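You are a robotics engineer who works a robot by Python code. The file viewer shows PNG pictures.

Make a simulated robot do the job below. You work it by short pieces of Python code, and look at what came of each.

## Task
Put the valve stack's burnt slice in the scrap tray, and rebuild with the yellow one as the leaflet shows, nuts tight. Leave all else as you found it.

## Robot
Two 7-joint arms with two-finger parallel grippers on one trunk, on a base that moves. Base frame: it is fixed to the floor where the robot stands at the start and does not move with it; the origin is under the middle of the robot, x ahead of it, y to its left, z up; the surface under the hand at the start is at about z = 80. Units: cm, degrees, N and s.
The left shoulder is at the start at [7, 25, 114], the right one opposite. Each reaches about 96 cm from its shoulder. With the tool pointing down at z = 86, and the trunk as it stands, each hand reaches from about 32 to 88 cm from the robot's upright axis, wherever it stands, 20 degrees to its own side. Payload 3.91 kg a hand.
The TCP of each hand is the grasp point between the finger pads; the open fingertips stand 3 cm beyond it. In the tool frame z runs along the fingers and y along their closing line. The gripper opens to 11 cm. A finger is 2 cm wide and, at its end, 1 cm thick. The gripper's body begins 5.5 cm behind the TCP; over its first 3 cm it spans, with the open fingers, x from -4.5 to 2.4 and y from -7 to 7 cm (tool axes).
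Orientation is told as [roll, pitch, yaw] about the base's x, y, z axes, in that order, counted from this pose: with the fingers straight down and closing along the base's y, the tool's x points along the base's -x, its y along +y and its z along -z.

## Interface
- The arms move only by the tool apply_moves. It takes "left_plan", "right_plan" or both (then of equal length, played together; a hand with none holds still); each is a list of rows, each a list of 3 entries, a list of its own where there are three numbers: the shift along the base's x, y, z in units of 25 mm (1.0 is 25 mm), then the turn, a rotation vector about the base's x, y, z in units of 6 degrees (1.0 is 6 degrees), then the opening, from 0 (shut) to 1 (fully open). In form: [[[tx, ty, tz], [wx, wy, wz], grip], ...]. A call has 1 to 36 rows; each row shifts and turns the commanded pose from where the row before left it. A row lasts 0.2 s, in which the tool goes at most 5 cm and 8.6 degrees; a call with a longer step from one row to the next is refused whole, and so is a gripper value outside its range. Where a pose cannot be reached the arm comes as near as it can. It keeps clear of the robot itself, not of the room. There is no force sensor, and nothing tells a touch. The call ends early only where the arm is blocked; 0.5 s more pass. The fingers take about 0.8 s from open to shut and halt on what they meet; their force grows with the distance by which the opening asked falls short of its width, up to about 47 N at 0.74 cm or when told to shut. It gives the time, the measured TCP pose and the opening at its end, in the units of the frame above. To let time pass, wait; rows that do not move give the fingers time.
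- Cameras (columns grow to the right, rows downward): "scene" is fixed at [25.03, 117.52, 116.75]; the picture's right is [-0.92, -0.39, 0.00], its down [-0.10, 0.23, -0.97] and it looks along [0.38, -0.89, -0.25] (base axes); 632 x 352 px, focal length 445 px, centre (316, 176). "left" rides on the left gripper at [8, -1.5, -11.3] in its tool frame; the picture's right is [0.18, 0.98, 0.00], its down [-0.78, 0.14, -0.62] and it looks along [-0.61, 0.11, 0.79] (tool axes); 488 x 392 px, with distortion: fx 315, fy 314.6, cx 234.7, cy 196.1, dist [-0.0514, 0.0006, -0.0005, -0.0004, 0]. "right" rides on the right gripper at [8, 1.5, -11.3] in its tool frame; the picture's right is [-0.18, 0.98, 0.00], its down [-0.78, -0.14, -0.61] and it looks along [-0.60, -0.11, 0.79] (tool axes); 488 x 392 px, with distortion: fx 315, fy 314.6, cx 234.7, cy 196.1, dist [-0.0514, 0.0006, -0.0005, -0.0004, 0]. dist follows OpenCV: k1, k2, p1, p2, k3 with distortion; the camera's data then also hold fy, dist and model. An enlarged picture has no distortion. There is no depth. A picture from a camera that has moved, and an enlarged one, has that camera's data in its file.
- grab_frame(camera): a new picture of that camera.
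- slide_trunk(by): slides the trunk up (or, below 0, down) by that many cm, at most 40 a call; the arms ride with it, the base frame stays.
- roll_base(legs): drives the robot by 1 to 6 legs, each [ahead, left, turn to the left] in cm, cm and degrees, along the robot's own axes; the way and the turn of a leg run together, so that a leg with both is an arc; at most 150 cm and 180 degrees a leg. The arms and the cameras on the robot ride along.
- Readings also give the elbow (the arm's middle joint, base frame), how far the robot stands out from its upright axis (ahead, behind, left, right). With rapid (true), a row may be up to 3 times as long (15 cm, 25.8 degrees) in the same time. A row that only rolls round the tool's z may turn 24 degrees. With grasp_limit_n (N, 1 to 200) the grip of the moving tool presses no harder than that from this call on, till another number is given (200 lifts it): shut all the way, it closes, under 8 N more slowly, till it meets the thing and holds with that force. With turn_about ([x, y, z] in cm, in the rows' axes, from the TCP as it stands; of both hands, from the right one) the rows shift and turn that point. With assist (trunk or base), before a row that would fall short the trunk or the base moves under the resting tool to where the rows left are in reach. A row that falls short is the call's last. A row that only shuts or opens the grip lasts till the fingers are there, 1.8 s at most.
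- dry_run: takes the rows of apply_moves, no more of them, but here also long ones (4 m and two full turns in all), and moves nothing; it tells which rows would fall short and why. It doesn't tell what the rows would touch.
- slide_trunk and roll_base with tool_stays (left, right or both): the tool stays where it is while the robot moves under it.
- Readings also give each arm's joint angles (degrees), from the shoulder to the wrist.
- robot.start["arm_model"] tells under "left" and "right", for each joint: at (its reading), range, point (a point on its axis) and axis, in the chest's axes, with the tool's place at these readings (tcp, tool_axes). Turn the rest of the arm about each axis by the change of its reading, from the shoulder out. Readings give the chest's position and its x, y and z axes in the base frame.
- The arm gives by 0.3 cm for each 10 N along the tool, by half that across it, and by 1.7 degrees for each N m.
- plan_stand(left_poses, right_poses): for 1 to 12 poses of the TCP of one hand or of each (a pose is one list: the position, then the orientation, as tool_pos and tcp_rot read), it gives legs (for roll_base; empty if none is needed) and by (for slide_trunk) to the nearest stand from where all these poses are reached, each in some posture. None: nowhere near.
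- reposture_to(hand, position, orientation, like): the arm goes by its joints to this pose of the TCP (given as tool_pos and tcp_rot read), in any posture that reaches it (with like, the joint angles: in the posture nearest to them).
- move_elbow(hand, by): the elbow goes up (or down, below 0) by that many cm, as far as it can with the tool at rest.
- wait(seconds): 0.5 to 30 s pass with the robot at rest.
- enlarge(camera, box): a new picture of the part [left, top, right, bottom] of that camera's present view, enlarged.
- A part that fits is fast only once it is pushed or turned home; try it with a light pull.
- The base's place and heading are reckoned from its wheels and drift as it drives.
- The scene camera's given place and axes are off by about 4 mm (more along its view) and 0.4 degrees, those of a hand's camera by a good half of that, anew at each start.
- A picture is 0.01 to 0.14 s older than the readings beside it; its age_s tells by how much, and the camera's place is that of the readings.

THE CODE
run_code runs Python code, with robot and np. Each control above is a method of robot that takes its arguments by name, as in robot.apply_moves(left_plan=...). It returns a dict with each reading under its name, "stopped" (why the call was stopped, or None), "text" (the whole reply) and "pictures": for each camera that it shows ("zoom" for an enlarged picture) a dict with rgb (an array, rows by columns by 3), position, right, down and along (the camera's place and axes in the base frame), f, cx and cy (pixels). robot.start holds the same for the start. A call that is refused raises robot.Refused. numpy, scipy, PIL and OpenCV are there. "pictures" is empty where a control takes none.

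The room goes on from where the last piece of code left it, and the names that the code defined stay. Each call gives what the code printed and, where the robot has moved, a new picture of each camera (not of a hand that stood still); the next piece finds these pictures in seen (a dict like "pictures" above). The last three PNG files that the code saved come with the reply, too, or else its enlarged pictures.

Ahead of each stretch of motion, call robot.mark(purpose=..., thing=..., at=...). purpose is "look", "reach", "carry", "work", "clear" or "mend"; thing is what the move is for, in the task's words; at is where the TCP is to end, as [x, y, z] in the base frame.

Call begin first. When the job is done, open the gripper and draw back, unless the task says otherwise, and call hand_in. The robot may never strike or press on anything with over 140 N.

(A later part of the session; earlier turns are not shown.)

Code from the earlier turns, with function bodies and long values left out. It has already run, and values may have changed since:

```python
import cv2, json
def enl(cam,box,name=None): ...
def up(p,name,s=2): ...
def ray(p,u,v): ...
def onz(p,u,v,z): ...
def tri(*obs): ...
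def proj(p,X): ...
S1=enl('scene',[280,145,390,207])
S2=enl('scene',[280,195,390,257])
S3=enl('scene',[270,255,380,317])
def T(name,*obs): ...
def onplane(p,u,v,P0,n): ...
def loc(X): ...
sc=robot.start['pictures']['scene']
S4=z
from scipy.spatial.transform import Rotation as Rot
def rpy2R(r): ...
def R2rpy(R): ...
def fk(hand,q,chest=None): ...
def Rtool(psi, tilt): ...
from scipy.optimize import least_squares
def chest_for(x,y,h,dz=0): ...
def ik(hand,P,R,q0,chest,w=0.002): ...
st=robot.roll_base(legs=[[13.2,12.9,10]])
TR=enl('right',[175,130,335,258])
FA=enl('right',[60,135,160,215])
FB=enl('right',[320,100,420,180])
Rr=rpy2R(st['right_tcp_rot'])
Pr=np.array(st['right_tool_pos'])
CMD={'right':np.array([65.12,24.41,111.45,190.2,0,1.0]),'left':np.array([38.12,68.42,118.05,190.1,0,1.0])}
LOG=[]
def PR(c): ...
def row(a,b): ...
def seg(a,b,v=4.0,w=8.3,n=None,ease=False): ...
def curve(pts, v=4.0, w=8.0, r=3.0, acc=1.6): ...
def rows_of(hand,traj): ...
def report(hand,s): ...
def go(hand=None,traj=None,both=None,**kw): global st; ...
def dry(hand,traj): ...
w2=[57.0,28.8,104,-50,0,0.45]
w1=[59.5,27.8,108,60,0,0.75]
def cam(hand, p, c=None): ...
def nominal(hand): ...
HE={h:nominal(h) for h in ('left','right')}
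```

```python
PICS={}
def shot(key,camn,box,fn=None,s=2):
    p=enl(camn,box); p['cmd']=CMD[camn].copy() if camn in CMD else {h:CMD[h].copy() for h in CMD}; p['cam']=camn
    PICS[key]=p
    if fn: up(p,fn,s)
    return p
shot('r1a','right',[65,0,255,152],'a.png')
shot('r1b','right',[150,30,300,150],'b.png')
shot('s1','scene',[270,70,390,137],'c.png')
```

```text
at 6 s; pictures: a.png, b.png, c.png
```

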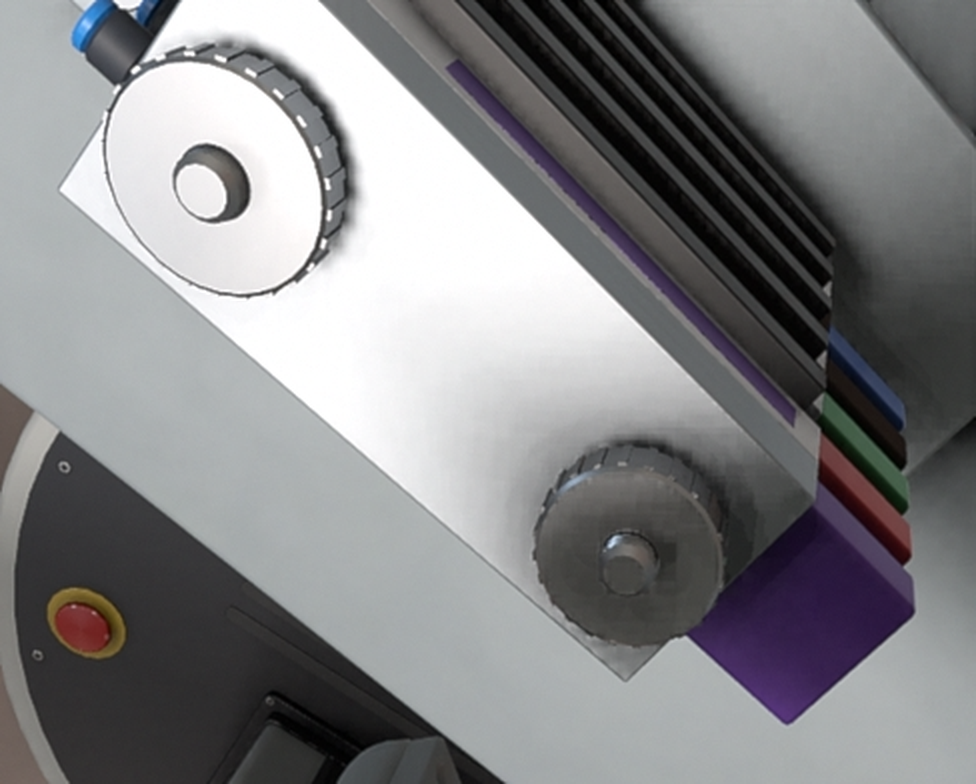

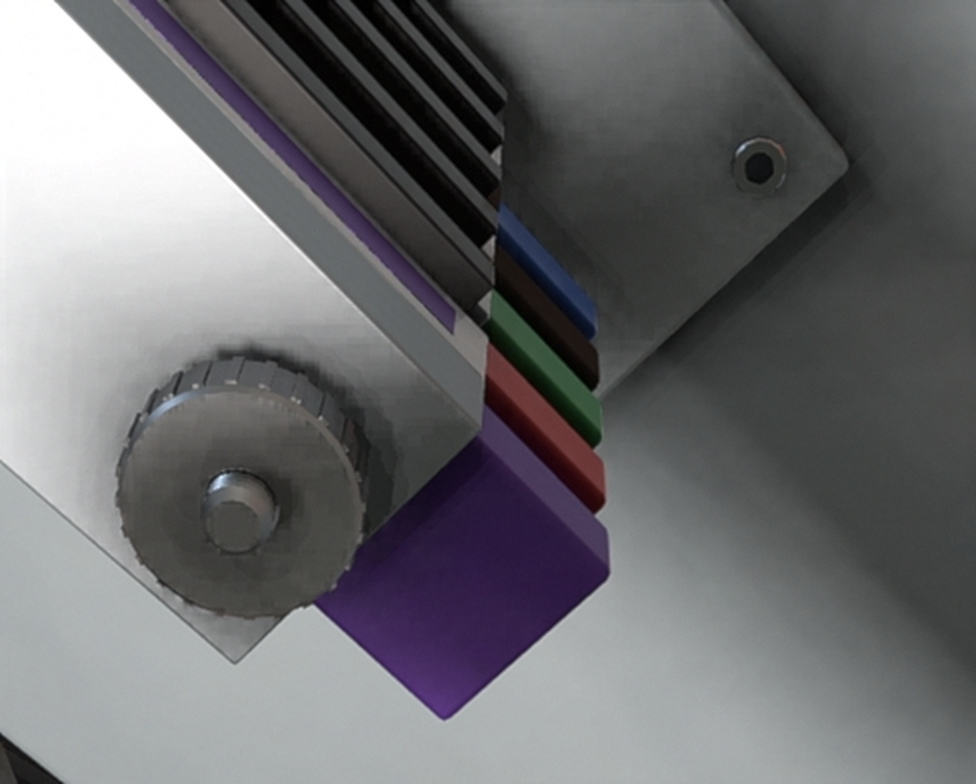

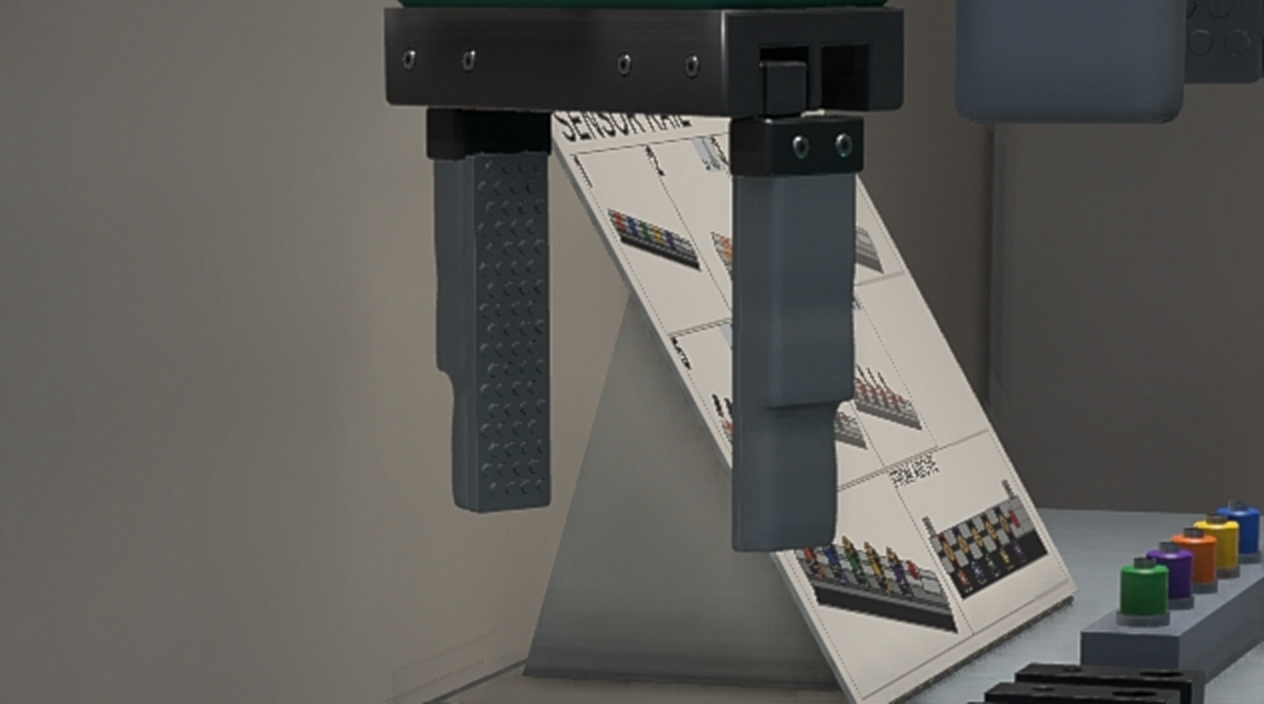

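```python
c0=np.array([65.12,24.41,111.45,190.2,0,1.0])
for k,p in (('FA',FA),('FB',FB)): p['cmd']=c0;p['cam']='right';PICS[k]=p
for k,p in (('S1',S1),('S2',S2),('S3',S3),('S4',S4)): p['cam']='scene';PICS[k]=p
PT={'rodA':([0,3.4,98.05],[.02,.03,.08]),'rodC':([0,-3.4,98.05],[.02,.03,.08]),
    'cap-+':([-2.2,5,96.25],[.1,.15,.05]),'cap++':([2.2,5,96.25],[.1,.15,.05]),'cap--':([-2.2,-5,96.25],[.1,.15,.05]),'cap+-':([2.2,-5,96.25],[.1,.15,.05]),
    'b-+':([-4.8,8.85,81.1],[.1,.2,.1]),'b++':([4.8,8.85,81.1],[.1,.2,.1]),'b--':([-4.8,-8.85,81.1],[.1,.2,.1]),'b+-':([4.8,-8.85,81.1],[.1,.2,.1])}
OBS=[('r1a','rodA',201,191),('r1a','rodC',628,572),('r1a','cap-+',60,190),('r1a','cap--',626,681),('r1a','cap+-',816,496),('r1b','b+-',760,166),
('S1','rodA',599,156),('S1','rodC',706,87),('S1','cap-+',691,287),('S1','cap++',455,269),('S1','cap--',837,175),('S2','b-+',767,631),('S2','b++',249,562),('S2','b--',998,301),
('FA',('right',1,-1),616,120),('FA',('right',-1,-1),747,417),('FB',('right',1,1),212,118),('FB',('right',-1,1),199,458),
('s1',('right',1,1),477,512),('s1',('right',-1,1),551,505),('s1',('right',1,-1),733,550)]
SC0=(np.array(sc['position'],float),np.array([sc['right'],sc['down'],sc['along']]).T)
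def rv(v): return Rot.from_rotvec(np.radians(v)).as_matrix()
def bundle(show=True):
    global STK,SCN,PTS,PERR
    names=list(PT); poses=[]
    def pk(h,c):
        k=(h,)+tuple(np.round(c[:5],3))
        if k not in poses: poses.append(k)
        return poses.index(k)
    items=[]
    for o in OBS:
        key,pt,u,v=o[:4];p=PICS[key]
        if p['cam']=='scene':
            i=pk(pt[0],p['cmd'][pt[0]]) if isinstance(pt,tuple) else None
            g=p['cmd'][pt[0]][5] if isinstance(pt,tuple) else None
        else: i=pk(p['cam'],p['cmd']);g=p['cmd'][5]
        items.append((p,pt,u/2,v/2,i,p.get('g',g)))
    nP=len(names)*3
    sig=np.r_[[3,3,1,2],[1.5,1.5,.6,.5,.5,1],[.2]*3,[.25]*3,[.2]*3,[.25]*3,[.03,.03,.03],[.15,.15,.15,.15],np.concatenate([PT[n][1] for n in names]),[.05,.05,.05,.12,.12,.12]*len(poses)]
    def un(x):
        x=x*sig;stk=np.array([56.77,32.2,0,3.87])+x[:4]
        scn=(SC0[0]+x[4:7],rv(x[7:10])@SC0[1])
        he={h:(nominal(h)[0]+x[j:j+3],rv(x[j+3:j+6])@nominal(h)[1]) for h,j in (('right',10),('left',16))}
        fg=np.array([0.97,0.05,3])+x[22:25]; tb={'right':rv([x[25],x[26],0]),'left':rv([x[27],x[28],0])}
        pts={n:np.array(PT[n][0])+x[29+3*i:32+3*i] for i,n in enumerate(names)}
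        ps=[]
        for i,k in enumerate(poses):
            e=x[29+nP+6*i:35+nP+6*i];P,R=PR(k[1:]);ps.append((P+e[:3],rv(e[3:])@tb[k[0]]@R))
        return stk,scn,he,fg,pts,ps
    def res(x):
        stk,scn,he,fg,pts,ps=un(x);Rs=rv([0,0,stk[3]]);out=[]
        for p,pt,u,v,i,g in items:
            if isinstance(pt,tuple): X=ps[i][0]+ps[i][1]@np.array([pt[1]*fg[0],pt[2]*(g*5.5+fg[1]),fg[2]])
            else: X=stk[:3]+Rs@pts[pt]
            if p['cam']=='scene': o,M=scn
            else: t,Rc=he[p['cam']];o=ps[i][0]+ps[i][1]@t;M=ps[i][1]@Rc
            d=M.T@(X-o);s=1.0 if p['cam']=='scene' else 1.2
            out+=[(p['cx']+p['f']*d[0]/d[2]-u)/s,(p['cy']+p['f']*d[1]/d[2]-v)/s]
        return np.r_[out,x]
    s=least_squares(res,np.zeros(len(sig)))
    STK,SCN,he,fg,PTS,ps=un(s.x);HE.update(he);PERR=dict(zip(poses,ps))
    cov=np.linalg.inv(s.jac.T@s.jac);sd=np.sqrt(np.diag(cov))*sig
    if show:
        print('stack',STK,'+-',sd[:4],'scene',(s.x*sig)[4:10]);print('heR',(s.x*sig)[10:16],'heL',(s.x*sig)[16:22],'fg',fg,'tb',(s.x*sig)[25:29])
        r=s.fun[:2*len(items)].reshape(-1,2);print('rms',np.sqrt((r**2).mean()),[(o[0],o[1],q.round(1)) for o,q in zip(OBS,r) if np.abs(q).max()>1.5])
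        print({n:PTS[n].round(2).tolist() for n in names})
        for i,k in enumerate(poses): print('  pose',k[0],np.array(k[1:]),(s.x*sig)[29+nP+6*i:35+nP+6*i])
def Wp(l): return STK[:3]+rv([0,0,STK[3]])@np.array(l,float)
def Lp(X): return rv([0,0,STK[3]]).T@(np.array(X,float)-STK[:3])
def cal(key):
    p=PICS[key] if isinstance(key,str) else key
    if p['cam']=='scene':
        q=dict(p);q['position']=SCN[0];q['right'],q['down'],q['along']=SCN[1].T;return q
    return cam(p['cam'],p,p['cmd'])
bundle(); print(Wp(PTS['rodC']),Wp(PTS['rodA']))
```

```text
stack [56.21 32.66  0.19  3.68] +- [0.07 0.07 0.08 0.31] scene [-0.15  0.65 -0.05 -0.07 -0.36 -0.36]
heR [-0.17  0.05 -0.02  0.06 -0.24 -0.1 ] heL [ 0. -0. -0.  0.  0.  0.] fg [0.99 0.06 3.  ] tb [-0.05  0.07  0.   -0.  ]
rms 0.2738569006735811 []
{'rodA': [-0.0, 3.4, 98.11], 'rodC': [0.0, -3.41, 98.08], 'cap-+': [-2.15, 4.96, 96.24], 'cap++': [2.18, 4.98, 96.25], 'cap--': [-2.19, -4.96, 96.22], 'cap+-': [2.21, -4.93, 96.25], 'b-+': [-4.76, 8.84, 81.13], 'b++': [4.81, 8.82, 81.13], 'b--': [-4.82, -8.85, 81.09], 'b+-': [4.8, -8.74, 81.09]}
  pose right [ 59.5  27.8 108.   60.    0. ] [ 0.   -0.   -0.   -0.03  0.05  0.01]
  pose right [ 65.12  24.41 111.45 190.2    0.  ] [-0.  0.  0. -0.  0.  0.]
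[56.43 29.26 98.27] [55.99 36.05 98.31]
at 6 s; pictures: none, as the robot has not moved
```

```python
w2=[56.43,29.26,102.6,-62,0,0.42]
tr=seg(CMD['right'],w2)
dry('right',tr)
go('right',tr)
c=cam('right',seen['right'])
print(proj(c,Wp(PTS['rodC'])),proj(c,Wp(PTS['rodA'])))
shot('r2a','right',[140,60,320,204],'a.png')
shot('s2','scene',[285,120,395,182],'b.png')
```

```text
15 every row is in reach
right t 9.5 cmd [ 56.43  29.26 102.6  -62.     0.     0.42] d [ 0.13  0.23 -0.02] dr [-0.22 -0.01  0.1 ] open 4.6 q [ 120.    7. -110.  103.  -63.   70.  158.] elb [ 58.  -6. 133.] stop None
[231.95 134.11] [207.87 222.84]
at 10 s; pictures: scene, right, a.png, b.png
```

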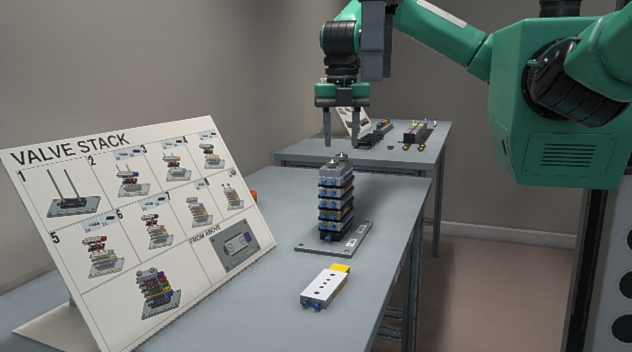

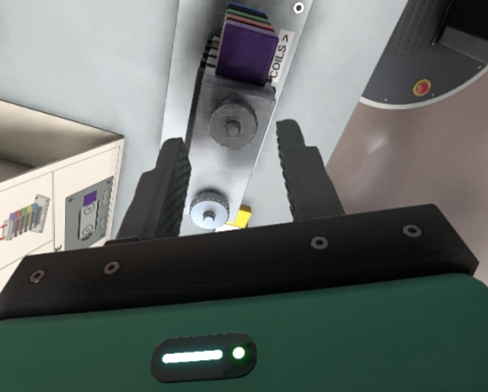

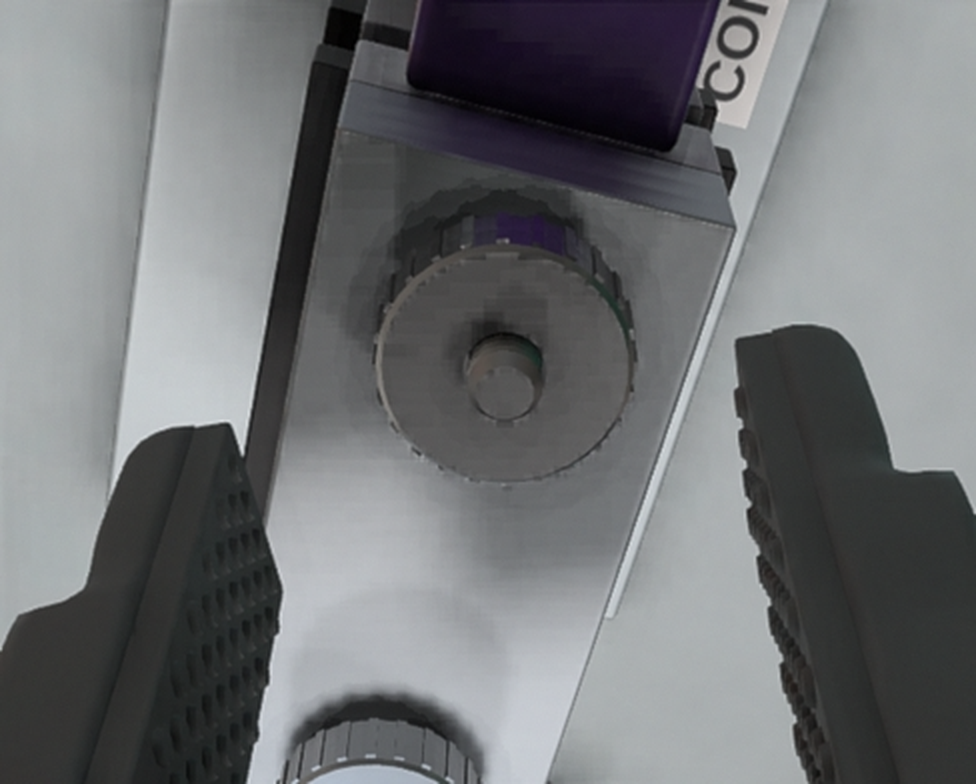

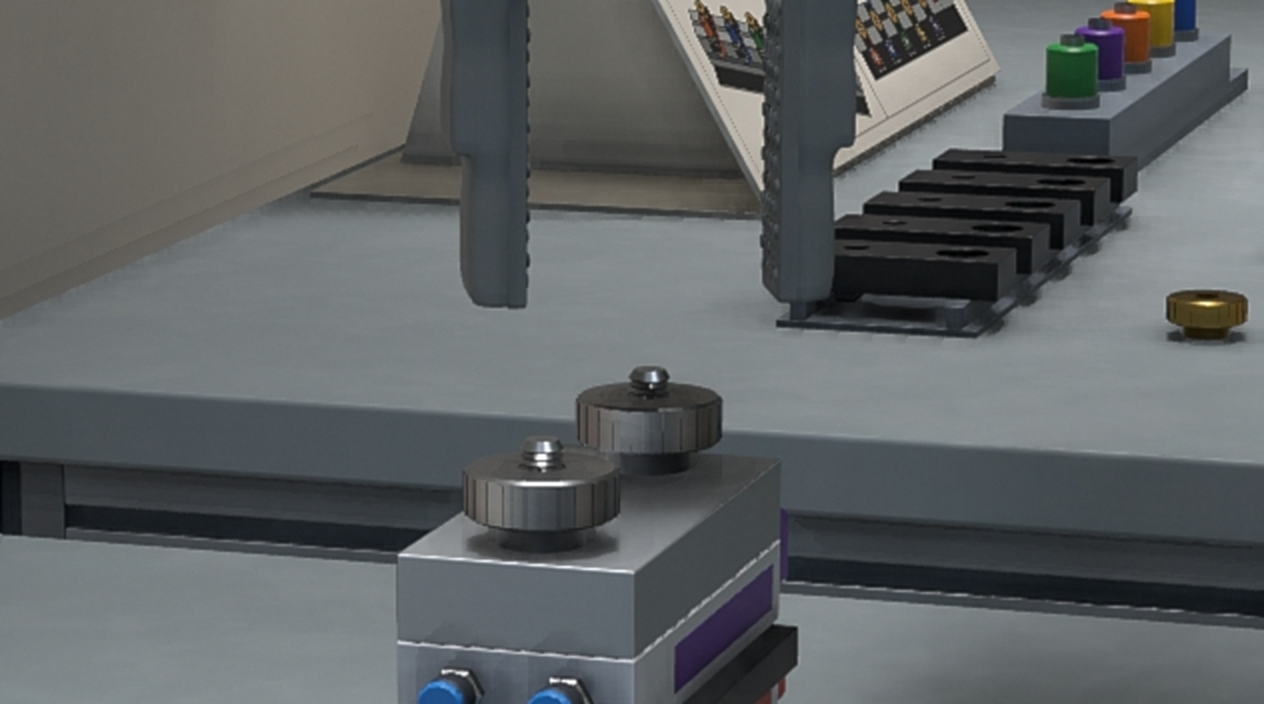

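```python
shot('r2b','right',[170,170,270,250],'a.png'); shot('r2c','right',[230,0,330,80],'b.png')
OBS+=[('r2a','rodC',504,392),('r2a','cap+-',342,130),('r2a','cap--',734,229),('r2a',('right',1,-1),230,420),('r2a',('right',-1,-1),284,592),('r2a',('right',1,1),735,338),
('s2',('right',-1,-1),525,308),('s2',('right',-1,1),783,303)]
bundle(); print(Wp(PTS['rodC']),Wp(PTS['rodA']))
print(proj(cal('r2b'),Wp(PTS['rodA']))*2,proj(cal('r2c'),Wp(PTS['b--']))*2)
```

```text
stack [56.19 32.59  0.1   3.68] +- [0.05 0.05 0.06 0.3 ] scene [-0.35  0.66 -0.23 -0.13 -0.41 -0.26]
heR [-0.11  0.04 -0.04  0.01 -0.38 -0.14] heL [-0.  0.  0.  0.  0.  0.] fg [0.99 0.08 3.  ] tb [-0.08  0.05 -0.   -0.  ]
rms 0.4204976687019065 []
{'rodA': [-0.0, 3.41, 98.12], 'rodC': [0.0, -3.41, 98.09], 'cap-+': [-2.16, 4.97, 96.24], 'cap++': [2.18, 4.97, 96.26], 'cap--': [-2.17, -4.98, 96.23], 'cap+-': [2.15, -4.97, 96.21], 'b-+': [-4.77, 8.84, 81.12], 'b++': [4.82, 8.83, 81.12], 'b--': [-4.8, -8.85, 81.1], 'b+-': [4.8, -8.82, 81.1]}
  pose right [ 59.5  27.8 108.   60.    0. ] [-0.01 -0.04 -0.05 -0.08  0.05  0.01]
  pose right [ 65.12  24.41 111.45 190.2    0.  ] [ 0.  0. -0. -0. -0.  0.]
  pose right [ 56.43  29.26 102.6  -62.     0.  ] [ 0.01  0.04  0.05  0.03 -0.02  0.01]
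[56.41 29.19 98.19] [55.97 35.99 98.22]
[375.9 499.2] [665.1   73.08]
at 10 s; pictures: a.png, b.png
```

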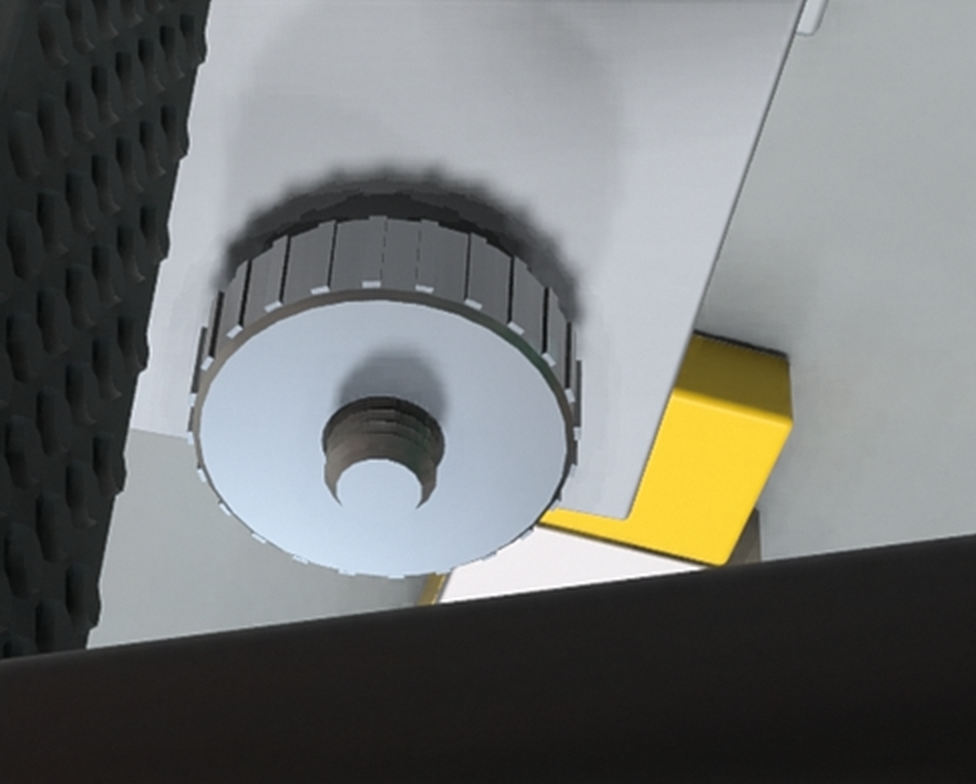

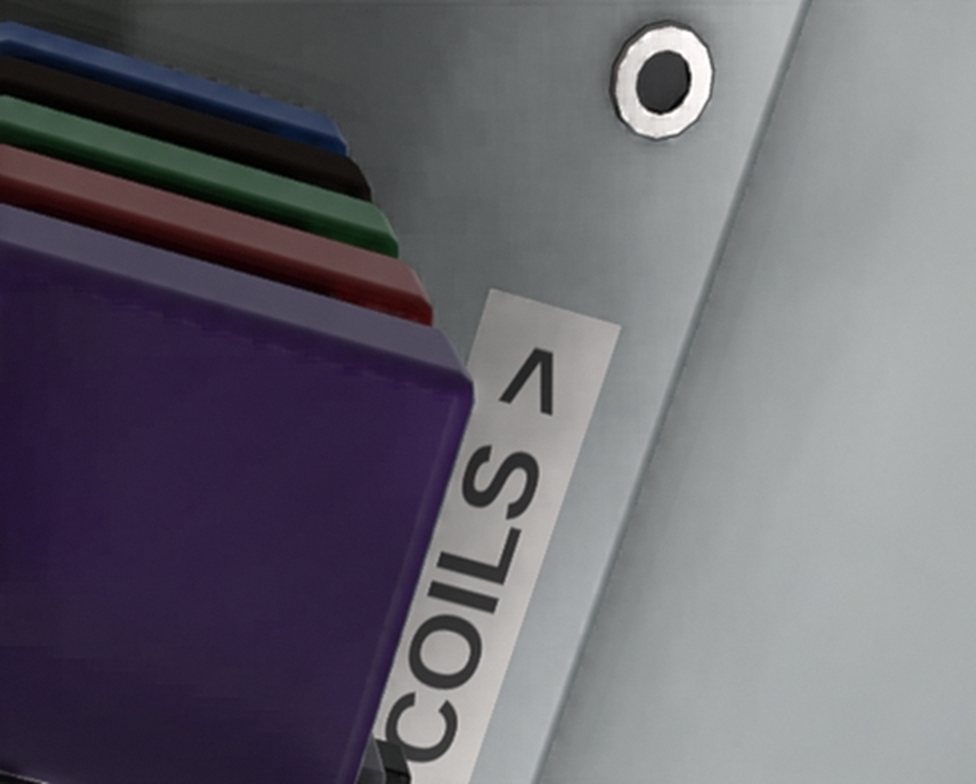

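```python
OBS+=[('r2b','rodA',379,494),('r2b','cap-+',628,517),('r2c','b--',663,81)]
bundle(); RC=Wp(PTS['rodC']);RA=Wp(PTS['rodA']);print(RC,RA)
ZN=99.6+STK[2]
g1=[RC[0],RC[1],ZN,-66,0,0.38]
go('right',seg(CMD['right'],g1,v=1.6,ease=True)+[np.r_[g1[:5],0.0]])
shot('r3a','right',[160,90,310,210],'a.png')
shot('s3','scene',[300,135,380,180],'b.png')
c=cal('r3a');print(proj(c,RC)*2)
```

```text
stack [56.19 32.6   0.09  3.68] +- [0.05 0.05 0.06 0.25] scene [-0.49  0.66 -0.2  -0.11 -0.44 -0.19]
heR [-0.11  0.05 -0.04  0.03 -0.38 -0.13] heL [-0.  0.  0.  0. -0.  0.] fg [0.99 0.08 3.  ] tb [-0.09  0.05 -0.    0.  ]
rms 0.422470686586472 [('s2', ('right', -1, 1), array([-1.6, -0. ]))]
{'rodA': [-0.0, 3.41, 98.14], 'rodC': [0.0, -3.41, 98.09], 'cap-+': [-2.17, 4.96, 96.23], 'cap++': [2.18, 4.97, 96.26], 'cap--': [-2.17, -4.98, 96.23], 'cap+-': [2.16, -4.98, 96.21], 'b-+': [-4.78, 8.85, 81.12], 'b++': [4.82, 8.84, 81.12], 'b--': [-4.81, -8.76, 81.12], 'b+-': [4.8, -8.82, 81.1]}
  pose right [ 59.5  27.8 108.   60.    0. ] [-0.01 -0.04 -0.05 -0.08  0.06  0.05]
  pose right [ 65.12  24.41 111.45 190.2    0.  ] [ 0.  0.  0.  0. -0.  0.]
  pose right [ 56.43  29.26 102.6  -62.     0.  ] [ 0.01  0.04  0.05  0.03 -0.03 -0.03]
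[56.41 29.19 98.19] [55.96 36.   98.23]
right t 11.2 cmd [ 56.41  29.19  99.69 -66.     0.     0.  ] d [ 0.26  0.3  -0.07] dr [-0.08  0.18 -0.2 ] open 2.68 q [ 119.    6. -112.  103.  -64.   67.  163.] elb [ 59.  -5. 133.] stop None
[465.52 468.24]
at 11 s; pictures: scene, right, a.png, b.png
```

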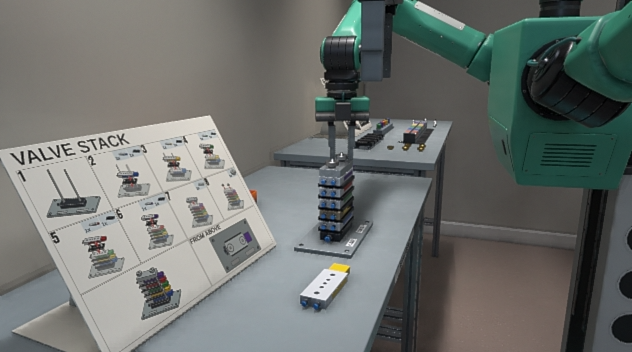

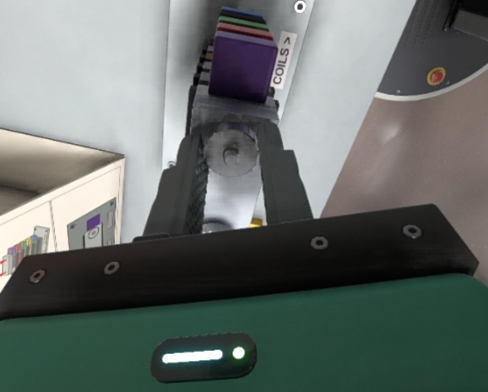

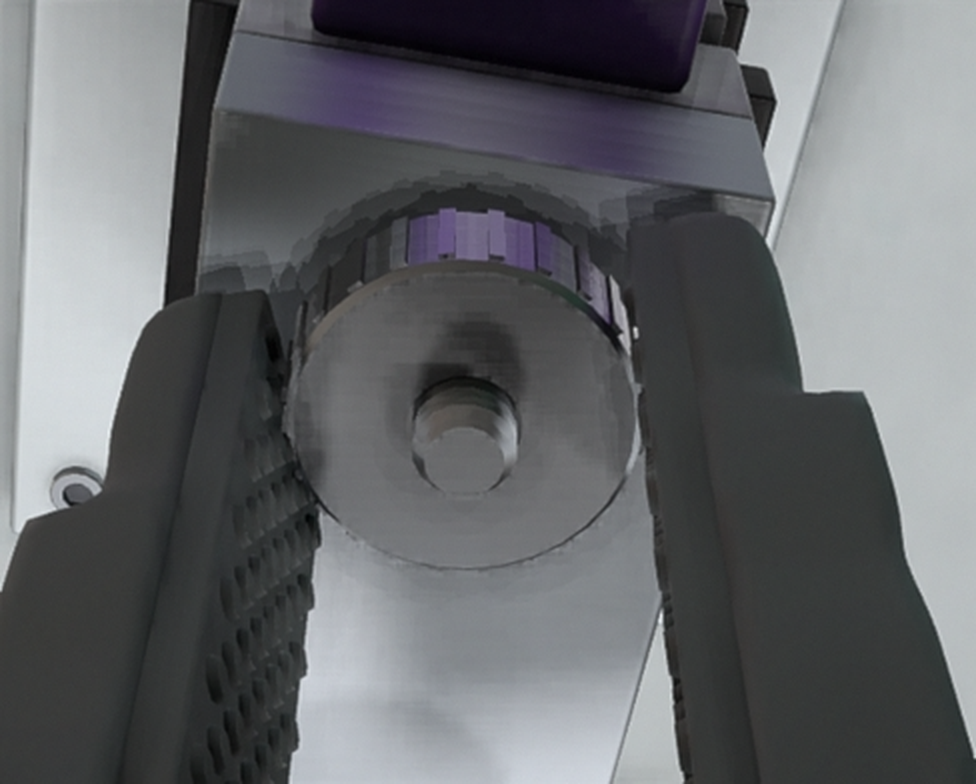

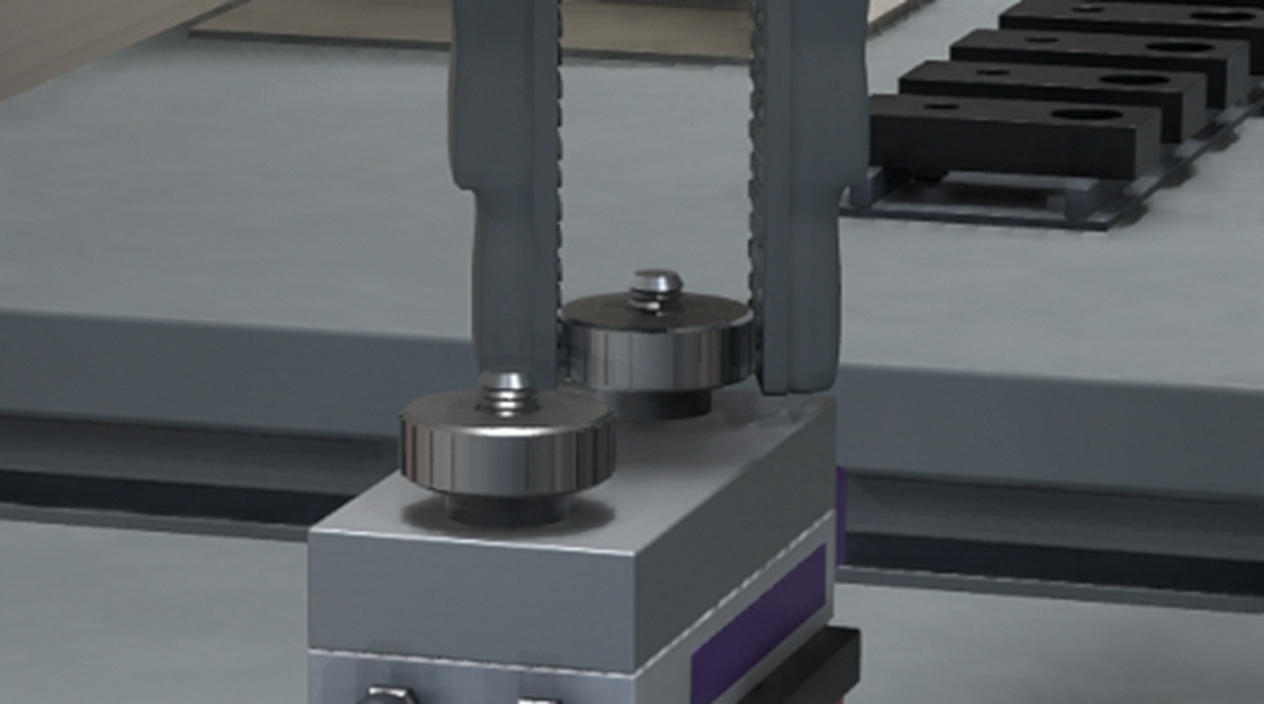

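```python
def roll(a,ang,grip=None,w=23.5):
    a=np.array(a,float); n=int(np.ceil(abs(ang)/w+0.9))
    s=np.ones(n); s[0]=s[-1]=0.55
    t=np.cumsum(s)/s.sum(); out=[]
    for x in t:
        b=a.copy();b[3]+=ang*x
        if grip is not None:b[5]=grip
        out.append(b)
    return out
robot.mark(purpose="work",thing="coil-side nut",at=list(CMD['right'][:3]))
tr=roll(CMD['right'],326)
dry('right',tr)
go('right',tr)
shot('r4a','right',[160,90,310,210],'a.png')
shot('s4','scene',[300,135,380,180],'b.png')
c=cal('r4a');print(proj(c,RC)*2)
```

```text
15 every row is in reach
right t 14.6 cmd [ 56.41  29.19  99.69 260.     0.     0.  ] d [0.19 0.19 0.09] dr [0.23 0.16 0.1 ] open 2.68 q [  97.   11.  -90.  104.  -83.   90. -157.] elb [ 63.  -7. 119.] stop None
[465.52 468.24]
at 15 s; pictures: scene, right, a.png, b.png
```

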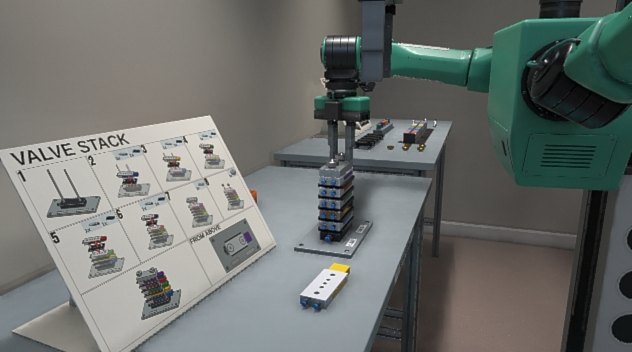

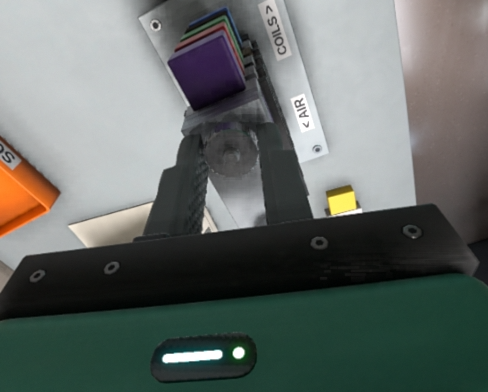

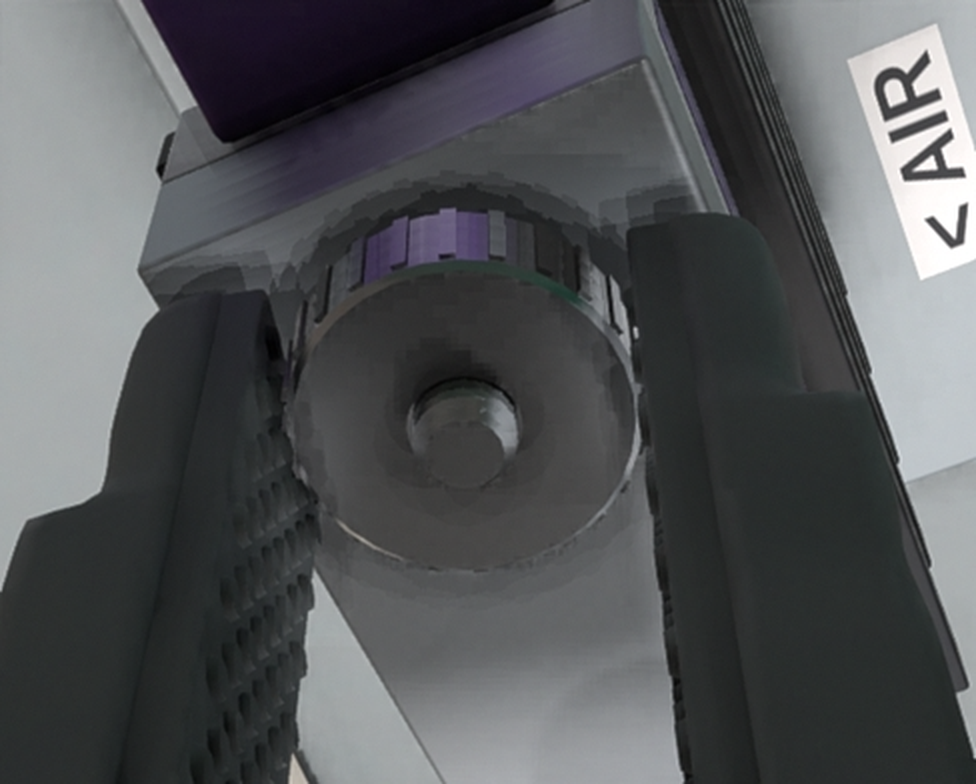

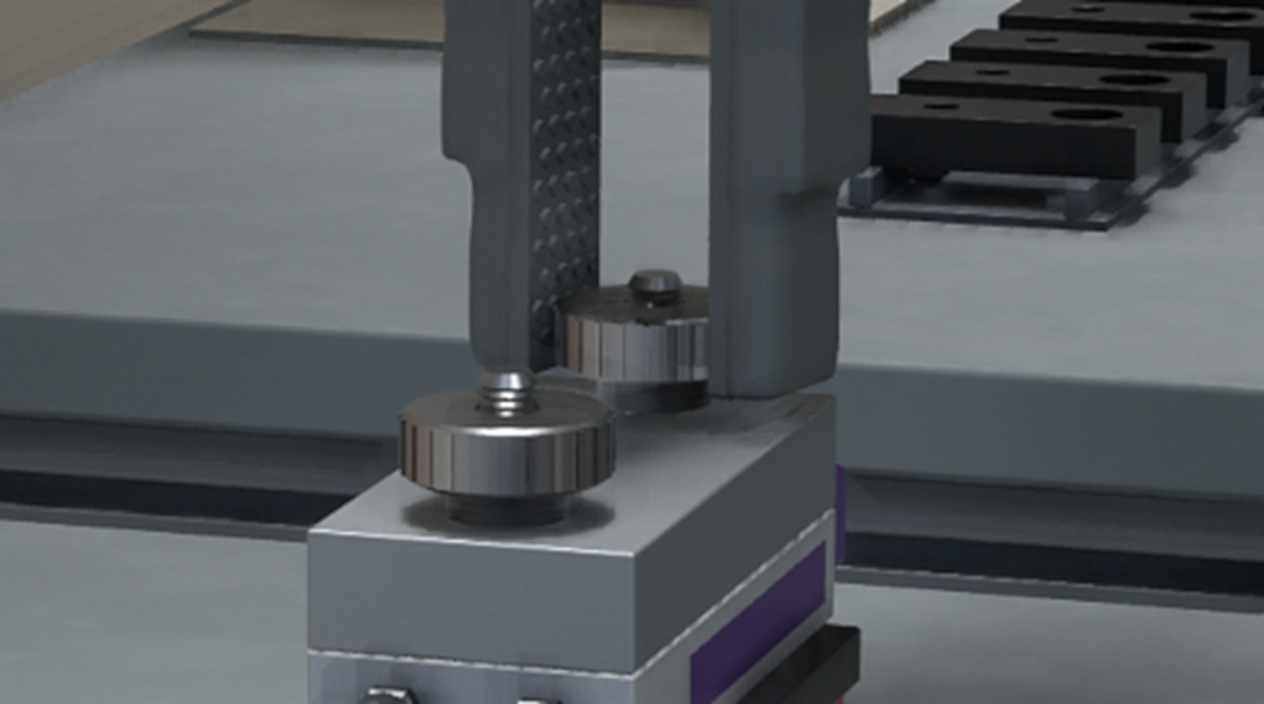

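```python
OPEN_N=0.36
def stroke_off(xy,zg,ang=326,psi0=-66,lift=0.27):
    a=CMD['right'].copy(); a[5]=OPEN_N; tr=[a]
    back=psi0-a[3]
    tr+=roll(a,back+7)
    b=np.array([xy[0],xy[1],zg,psi0,0,OPEN_N]); tr.append(b)
    b=b.copy();b[5]=0;tr.append(b)
    b=b.copy();b[2]+=lift;b[3]+=8;tr.append(b)
    tr+=roll(b,ang-8)
    return tr
tr=stroke_off(RC,ZN+0.12);print(len(tr))
go('right',tr)
shot('r5a','right',[160,90,310,210],'a.png')
shot('s5','scene',[318,143,368,171],'b.png')
```

```text
34
right t 22.7 cmd [ 56.41  29.19 100.08 260.     0.     0.  ] d [ 0.15  0.06 -0.25] dr [-0.18  0.13  0.1 ] open 2.68 q [  96.   10.  -89.  104.  -84.   91. -157.] elb [ 63.  -7. 118.] stop None
at 23 s; pictures: scene, a.png, b.png
```

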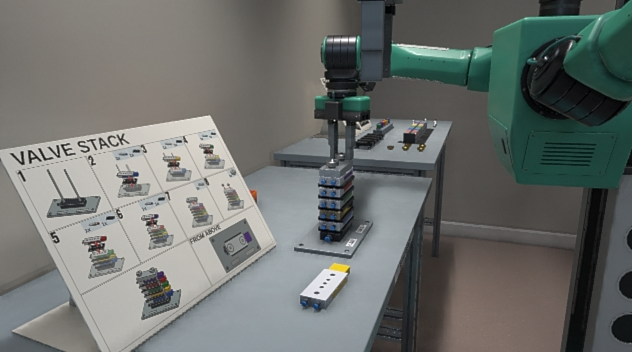

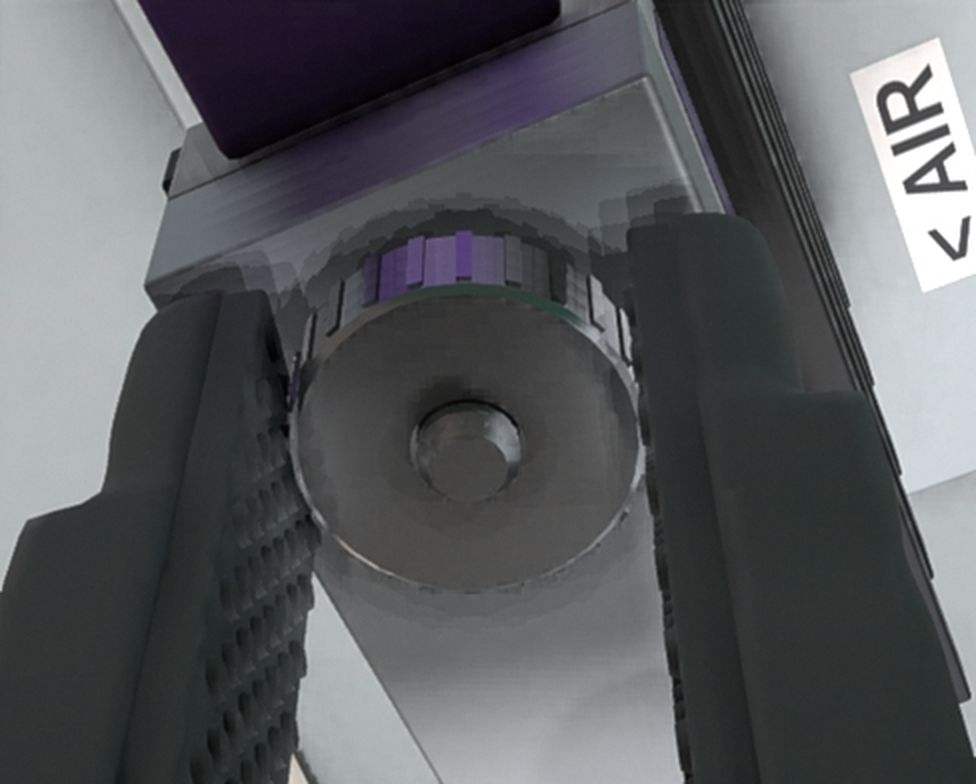

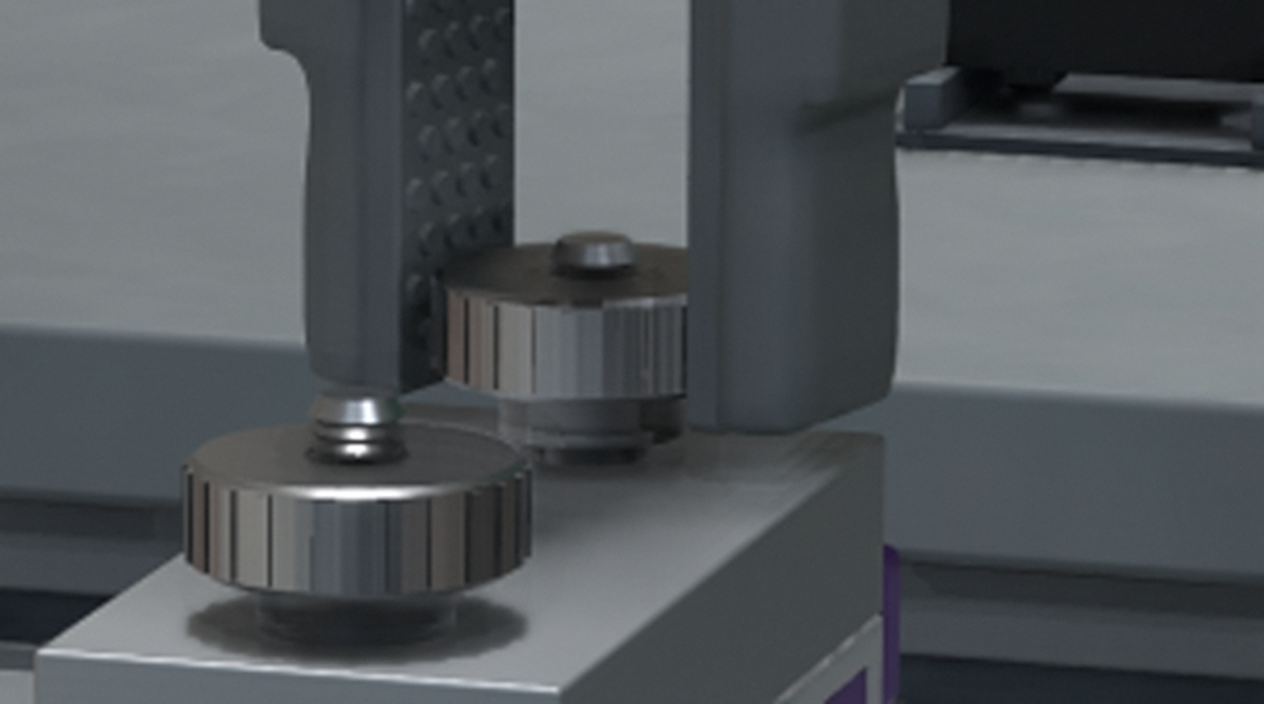

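```python
go('right',stroke_off(RC,ZN+0.23))
shot('r6a','right',[160,90,310,210],'a.png')
shot('s6','scene',[318,143,368,171],'b.png')
```

```text
right t 30.8 cmd [ 56.41  29.19 100.19 260.     0.     0.  ] d [ 0.18  0.21 -0.24] dr [ 0.03  0.2  -0.1 ] open 2.68 q [  96.   11.  -89.  104.  -84.   91. -157.] elb [ 63.  -7. 118.] stop None
at 31 s; pictures: scene, a.png, b.png
```

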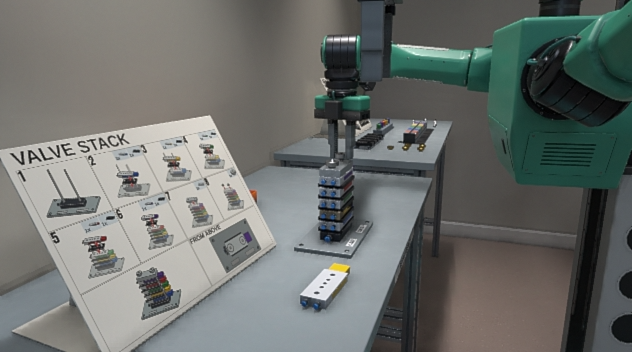

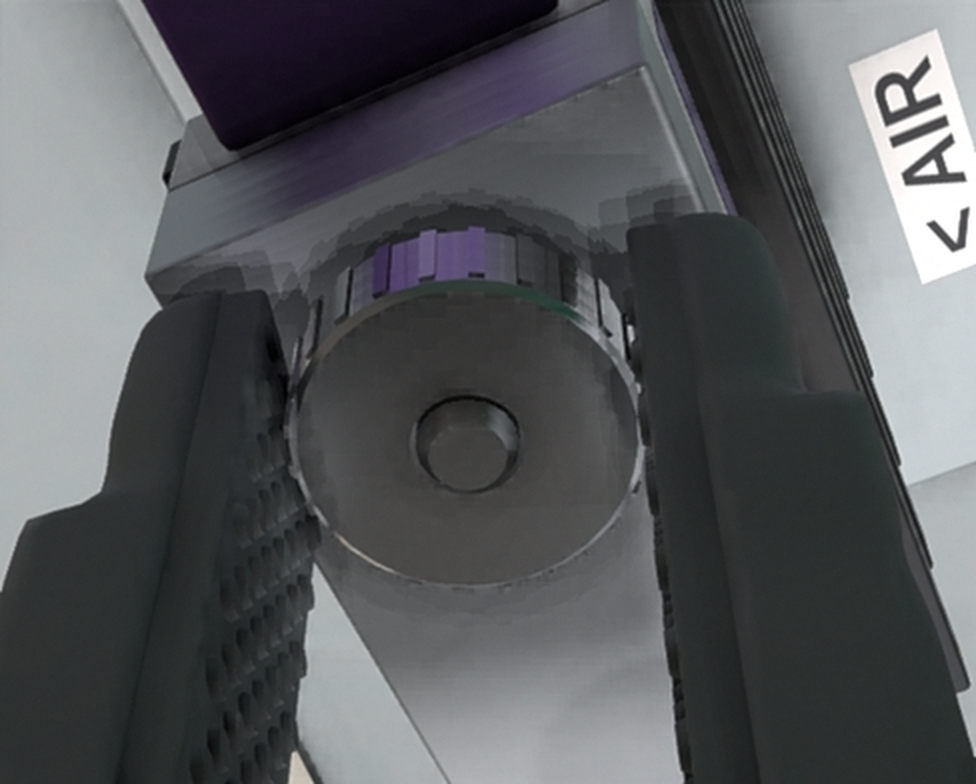

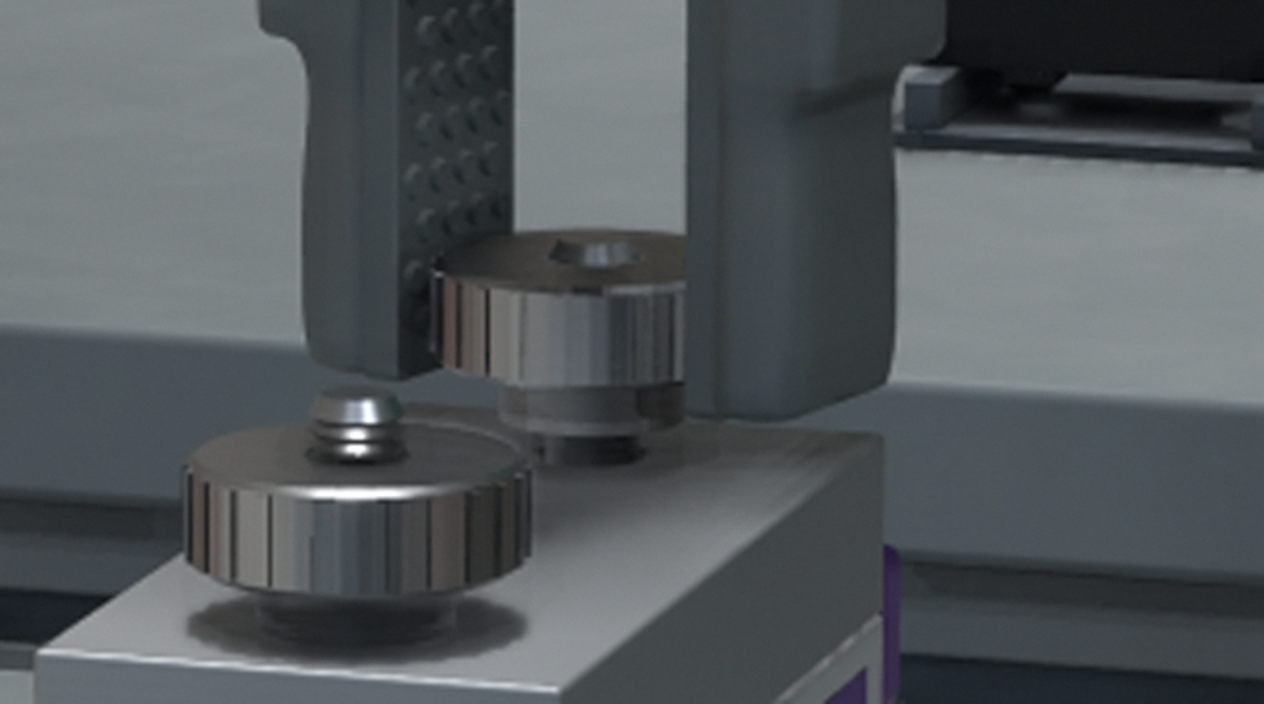

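```python
def prof(p,u0,u1):
    g=p['rgb'].astype(float).mean(2)[:,u0:u1].mean(1); return np.gradient(cv2.GaussianBlur(g[:,None],(1,5),1)[:,0])
def vshift(pa,pb,u0,u1,v0,v1,rng=22):
    a=prof(pa,u0,u1);b=prof(pb,u0,u1);best=[]
    v=np.arange(v0,v1)
    for s in np.arange(-6,rng,0.25):
        bb=np.interp(v-s,np.arange(len(b)),b);best.append((np.corrcoef(a[v],bb)[0,1],s))
    return max(best)
PXCM=PICS['s6']['f']/95.5*0.98
print(PXCM,vshift(PICS['s5'],PICS['s6'],250,270,115,205),vshift(PICS['s5'],PICS['s6'],135,148,5,60))
rise=0.34; prev=PICS['s6']; k=6
for i in range(3):
    go('right',stroke_off(RC,ZN+rise)); k+=1
    cur=shot('s%d'%k,'scene',[318,143,368,171],'abc'[i]+'.png')
    off=int((rise-0.22)*PXCM)
    cc,s=vshift(prev,cur,250,270,115-off,205-off); d=s/PXCM; print('rise',round(d,3),round(cc,2))
    rise+=d; prev=cur
    if not 0.07<d<0.17: break
print(rise)
```

```text
57.42697382198953 (np.float64(0.9952467405490685), np.float64(6.5)) (np.float64(0.9871229685995765), np.float64(6.5))
right t 38.8 cmd [ 56.41  29.19 100.3  260.     0.     0.  ] d [ 0.31  0.19 -0.18] dr [-0.2   0.03 -0.  ] open 2.67 q [  96.   10.  -89.  104.  -83.   91. -157.] elb [ 63.  -8. 118.] stop None
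rise 0.109 0.99
right t 46.9 cmd [ 56.41  29.19 100.41 260.     0.     0.  ] d [ 0.26  0.12 -0.06] dr [0.05 0.3  0.1 ] open 2.65 q [  96.   11.  -88.  104.  -84.   92. -157.] elb [ 63.  -7. 118.] stop None
rise 0.252 0.98
0.7013284597638777
at 47 s; pictures: scene, right, a.png, b.png
```

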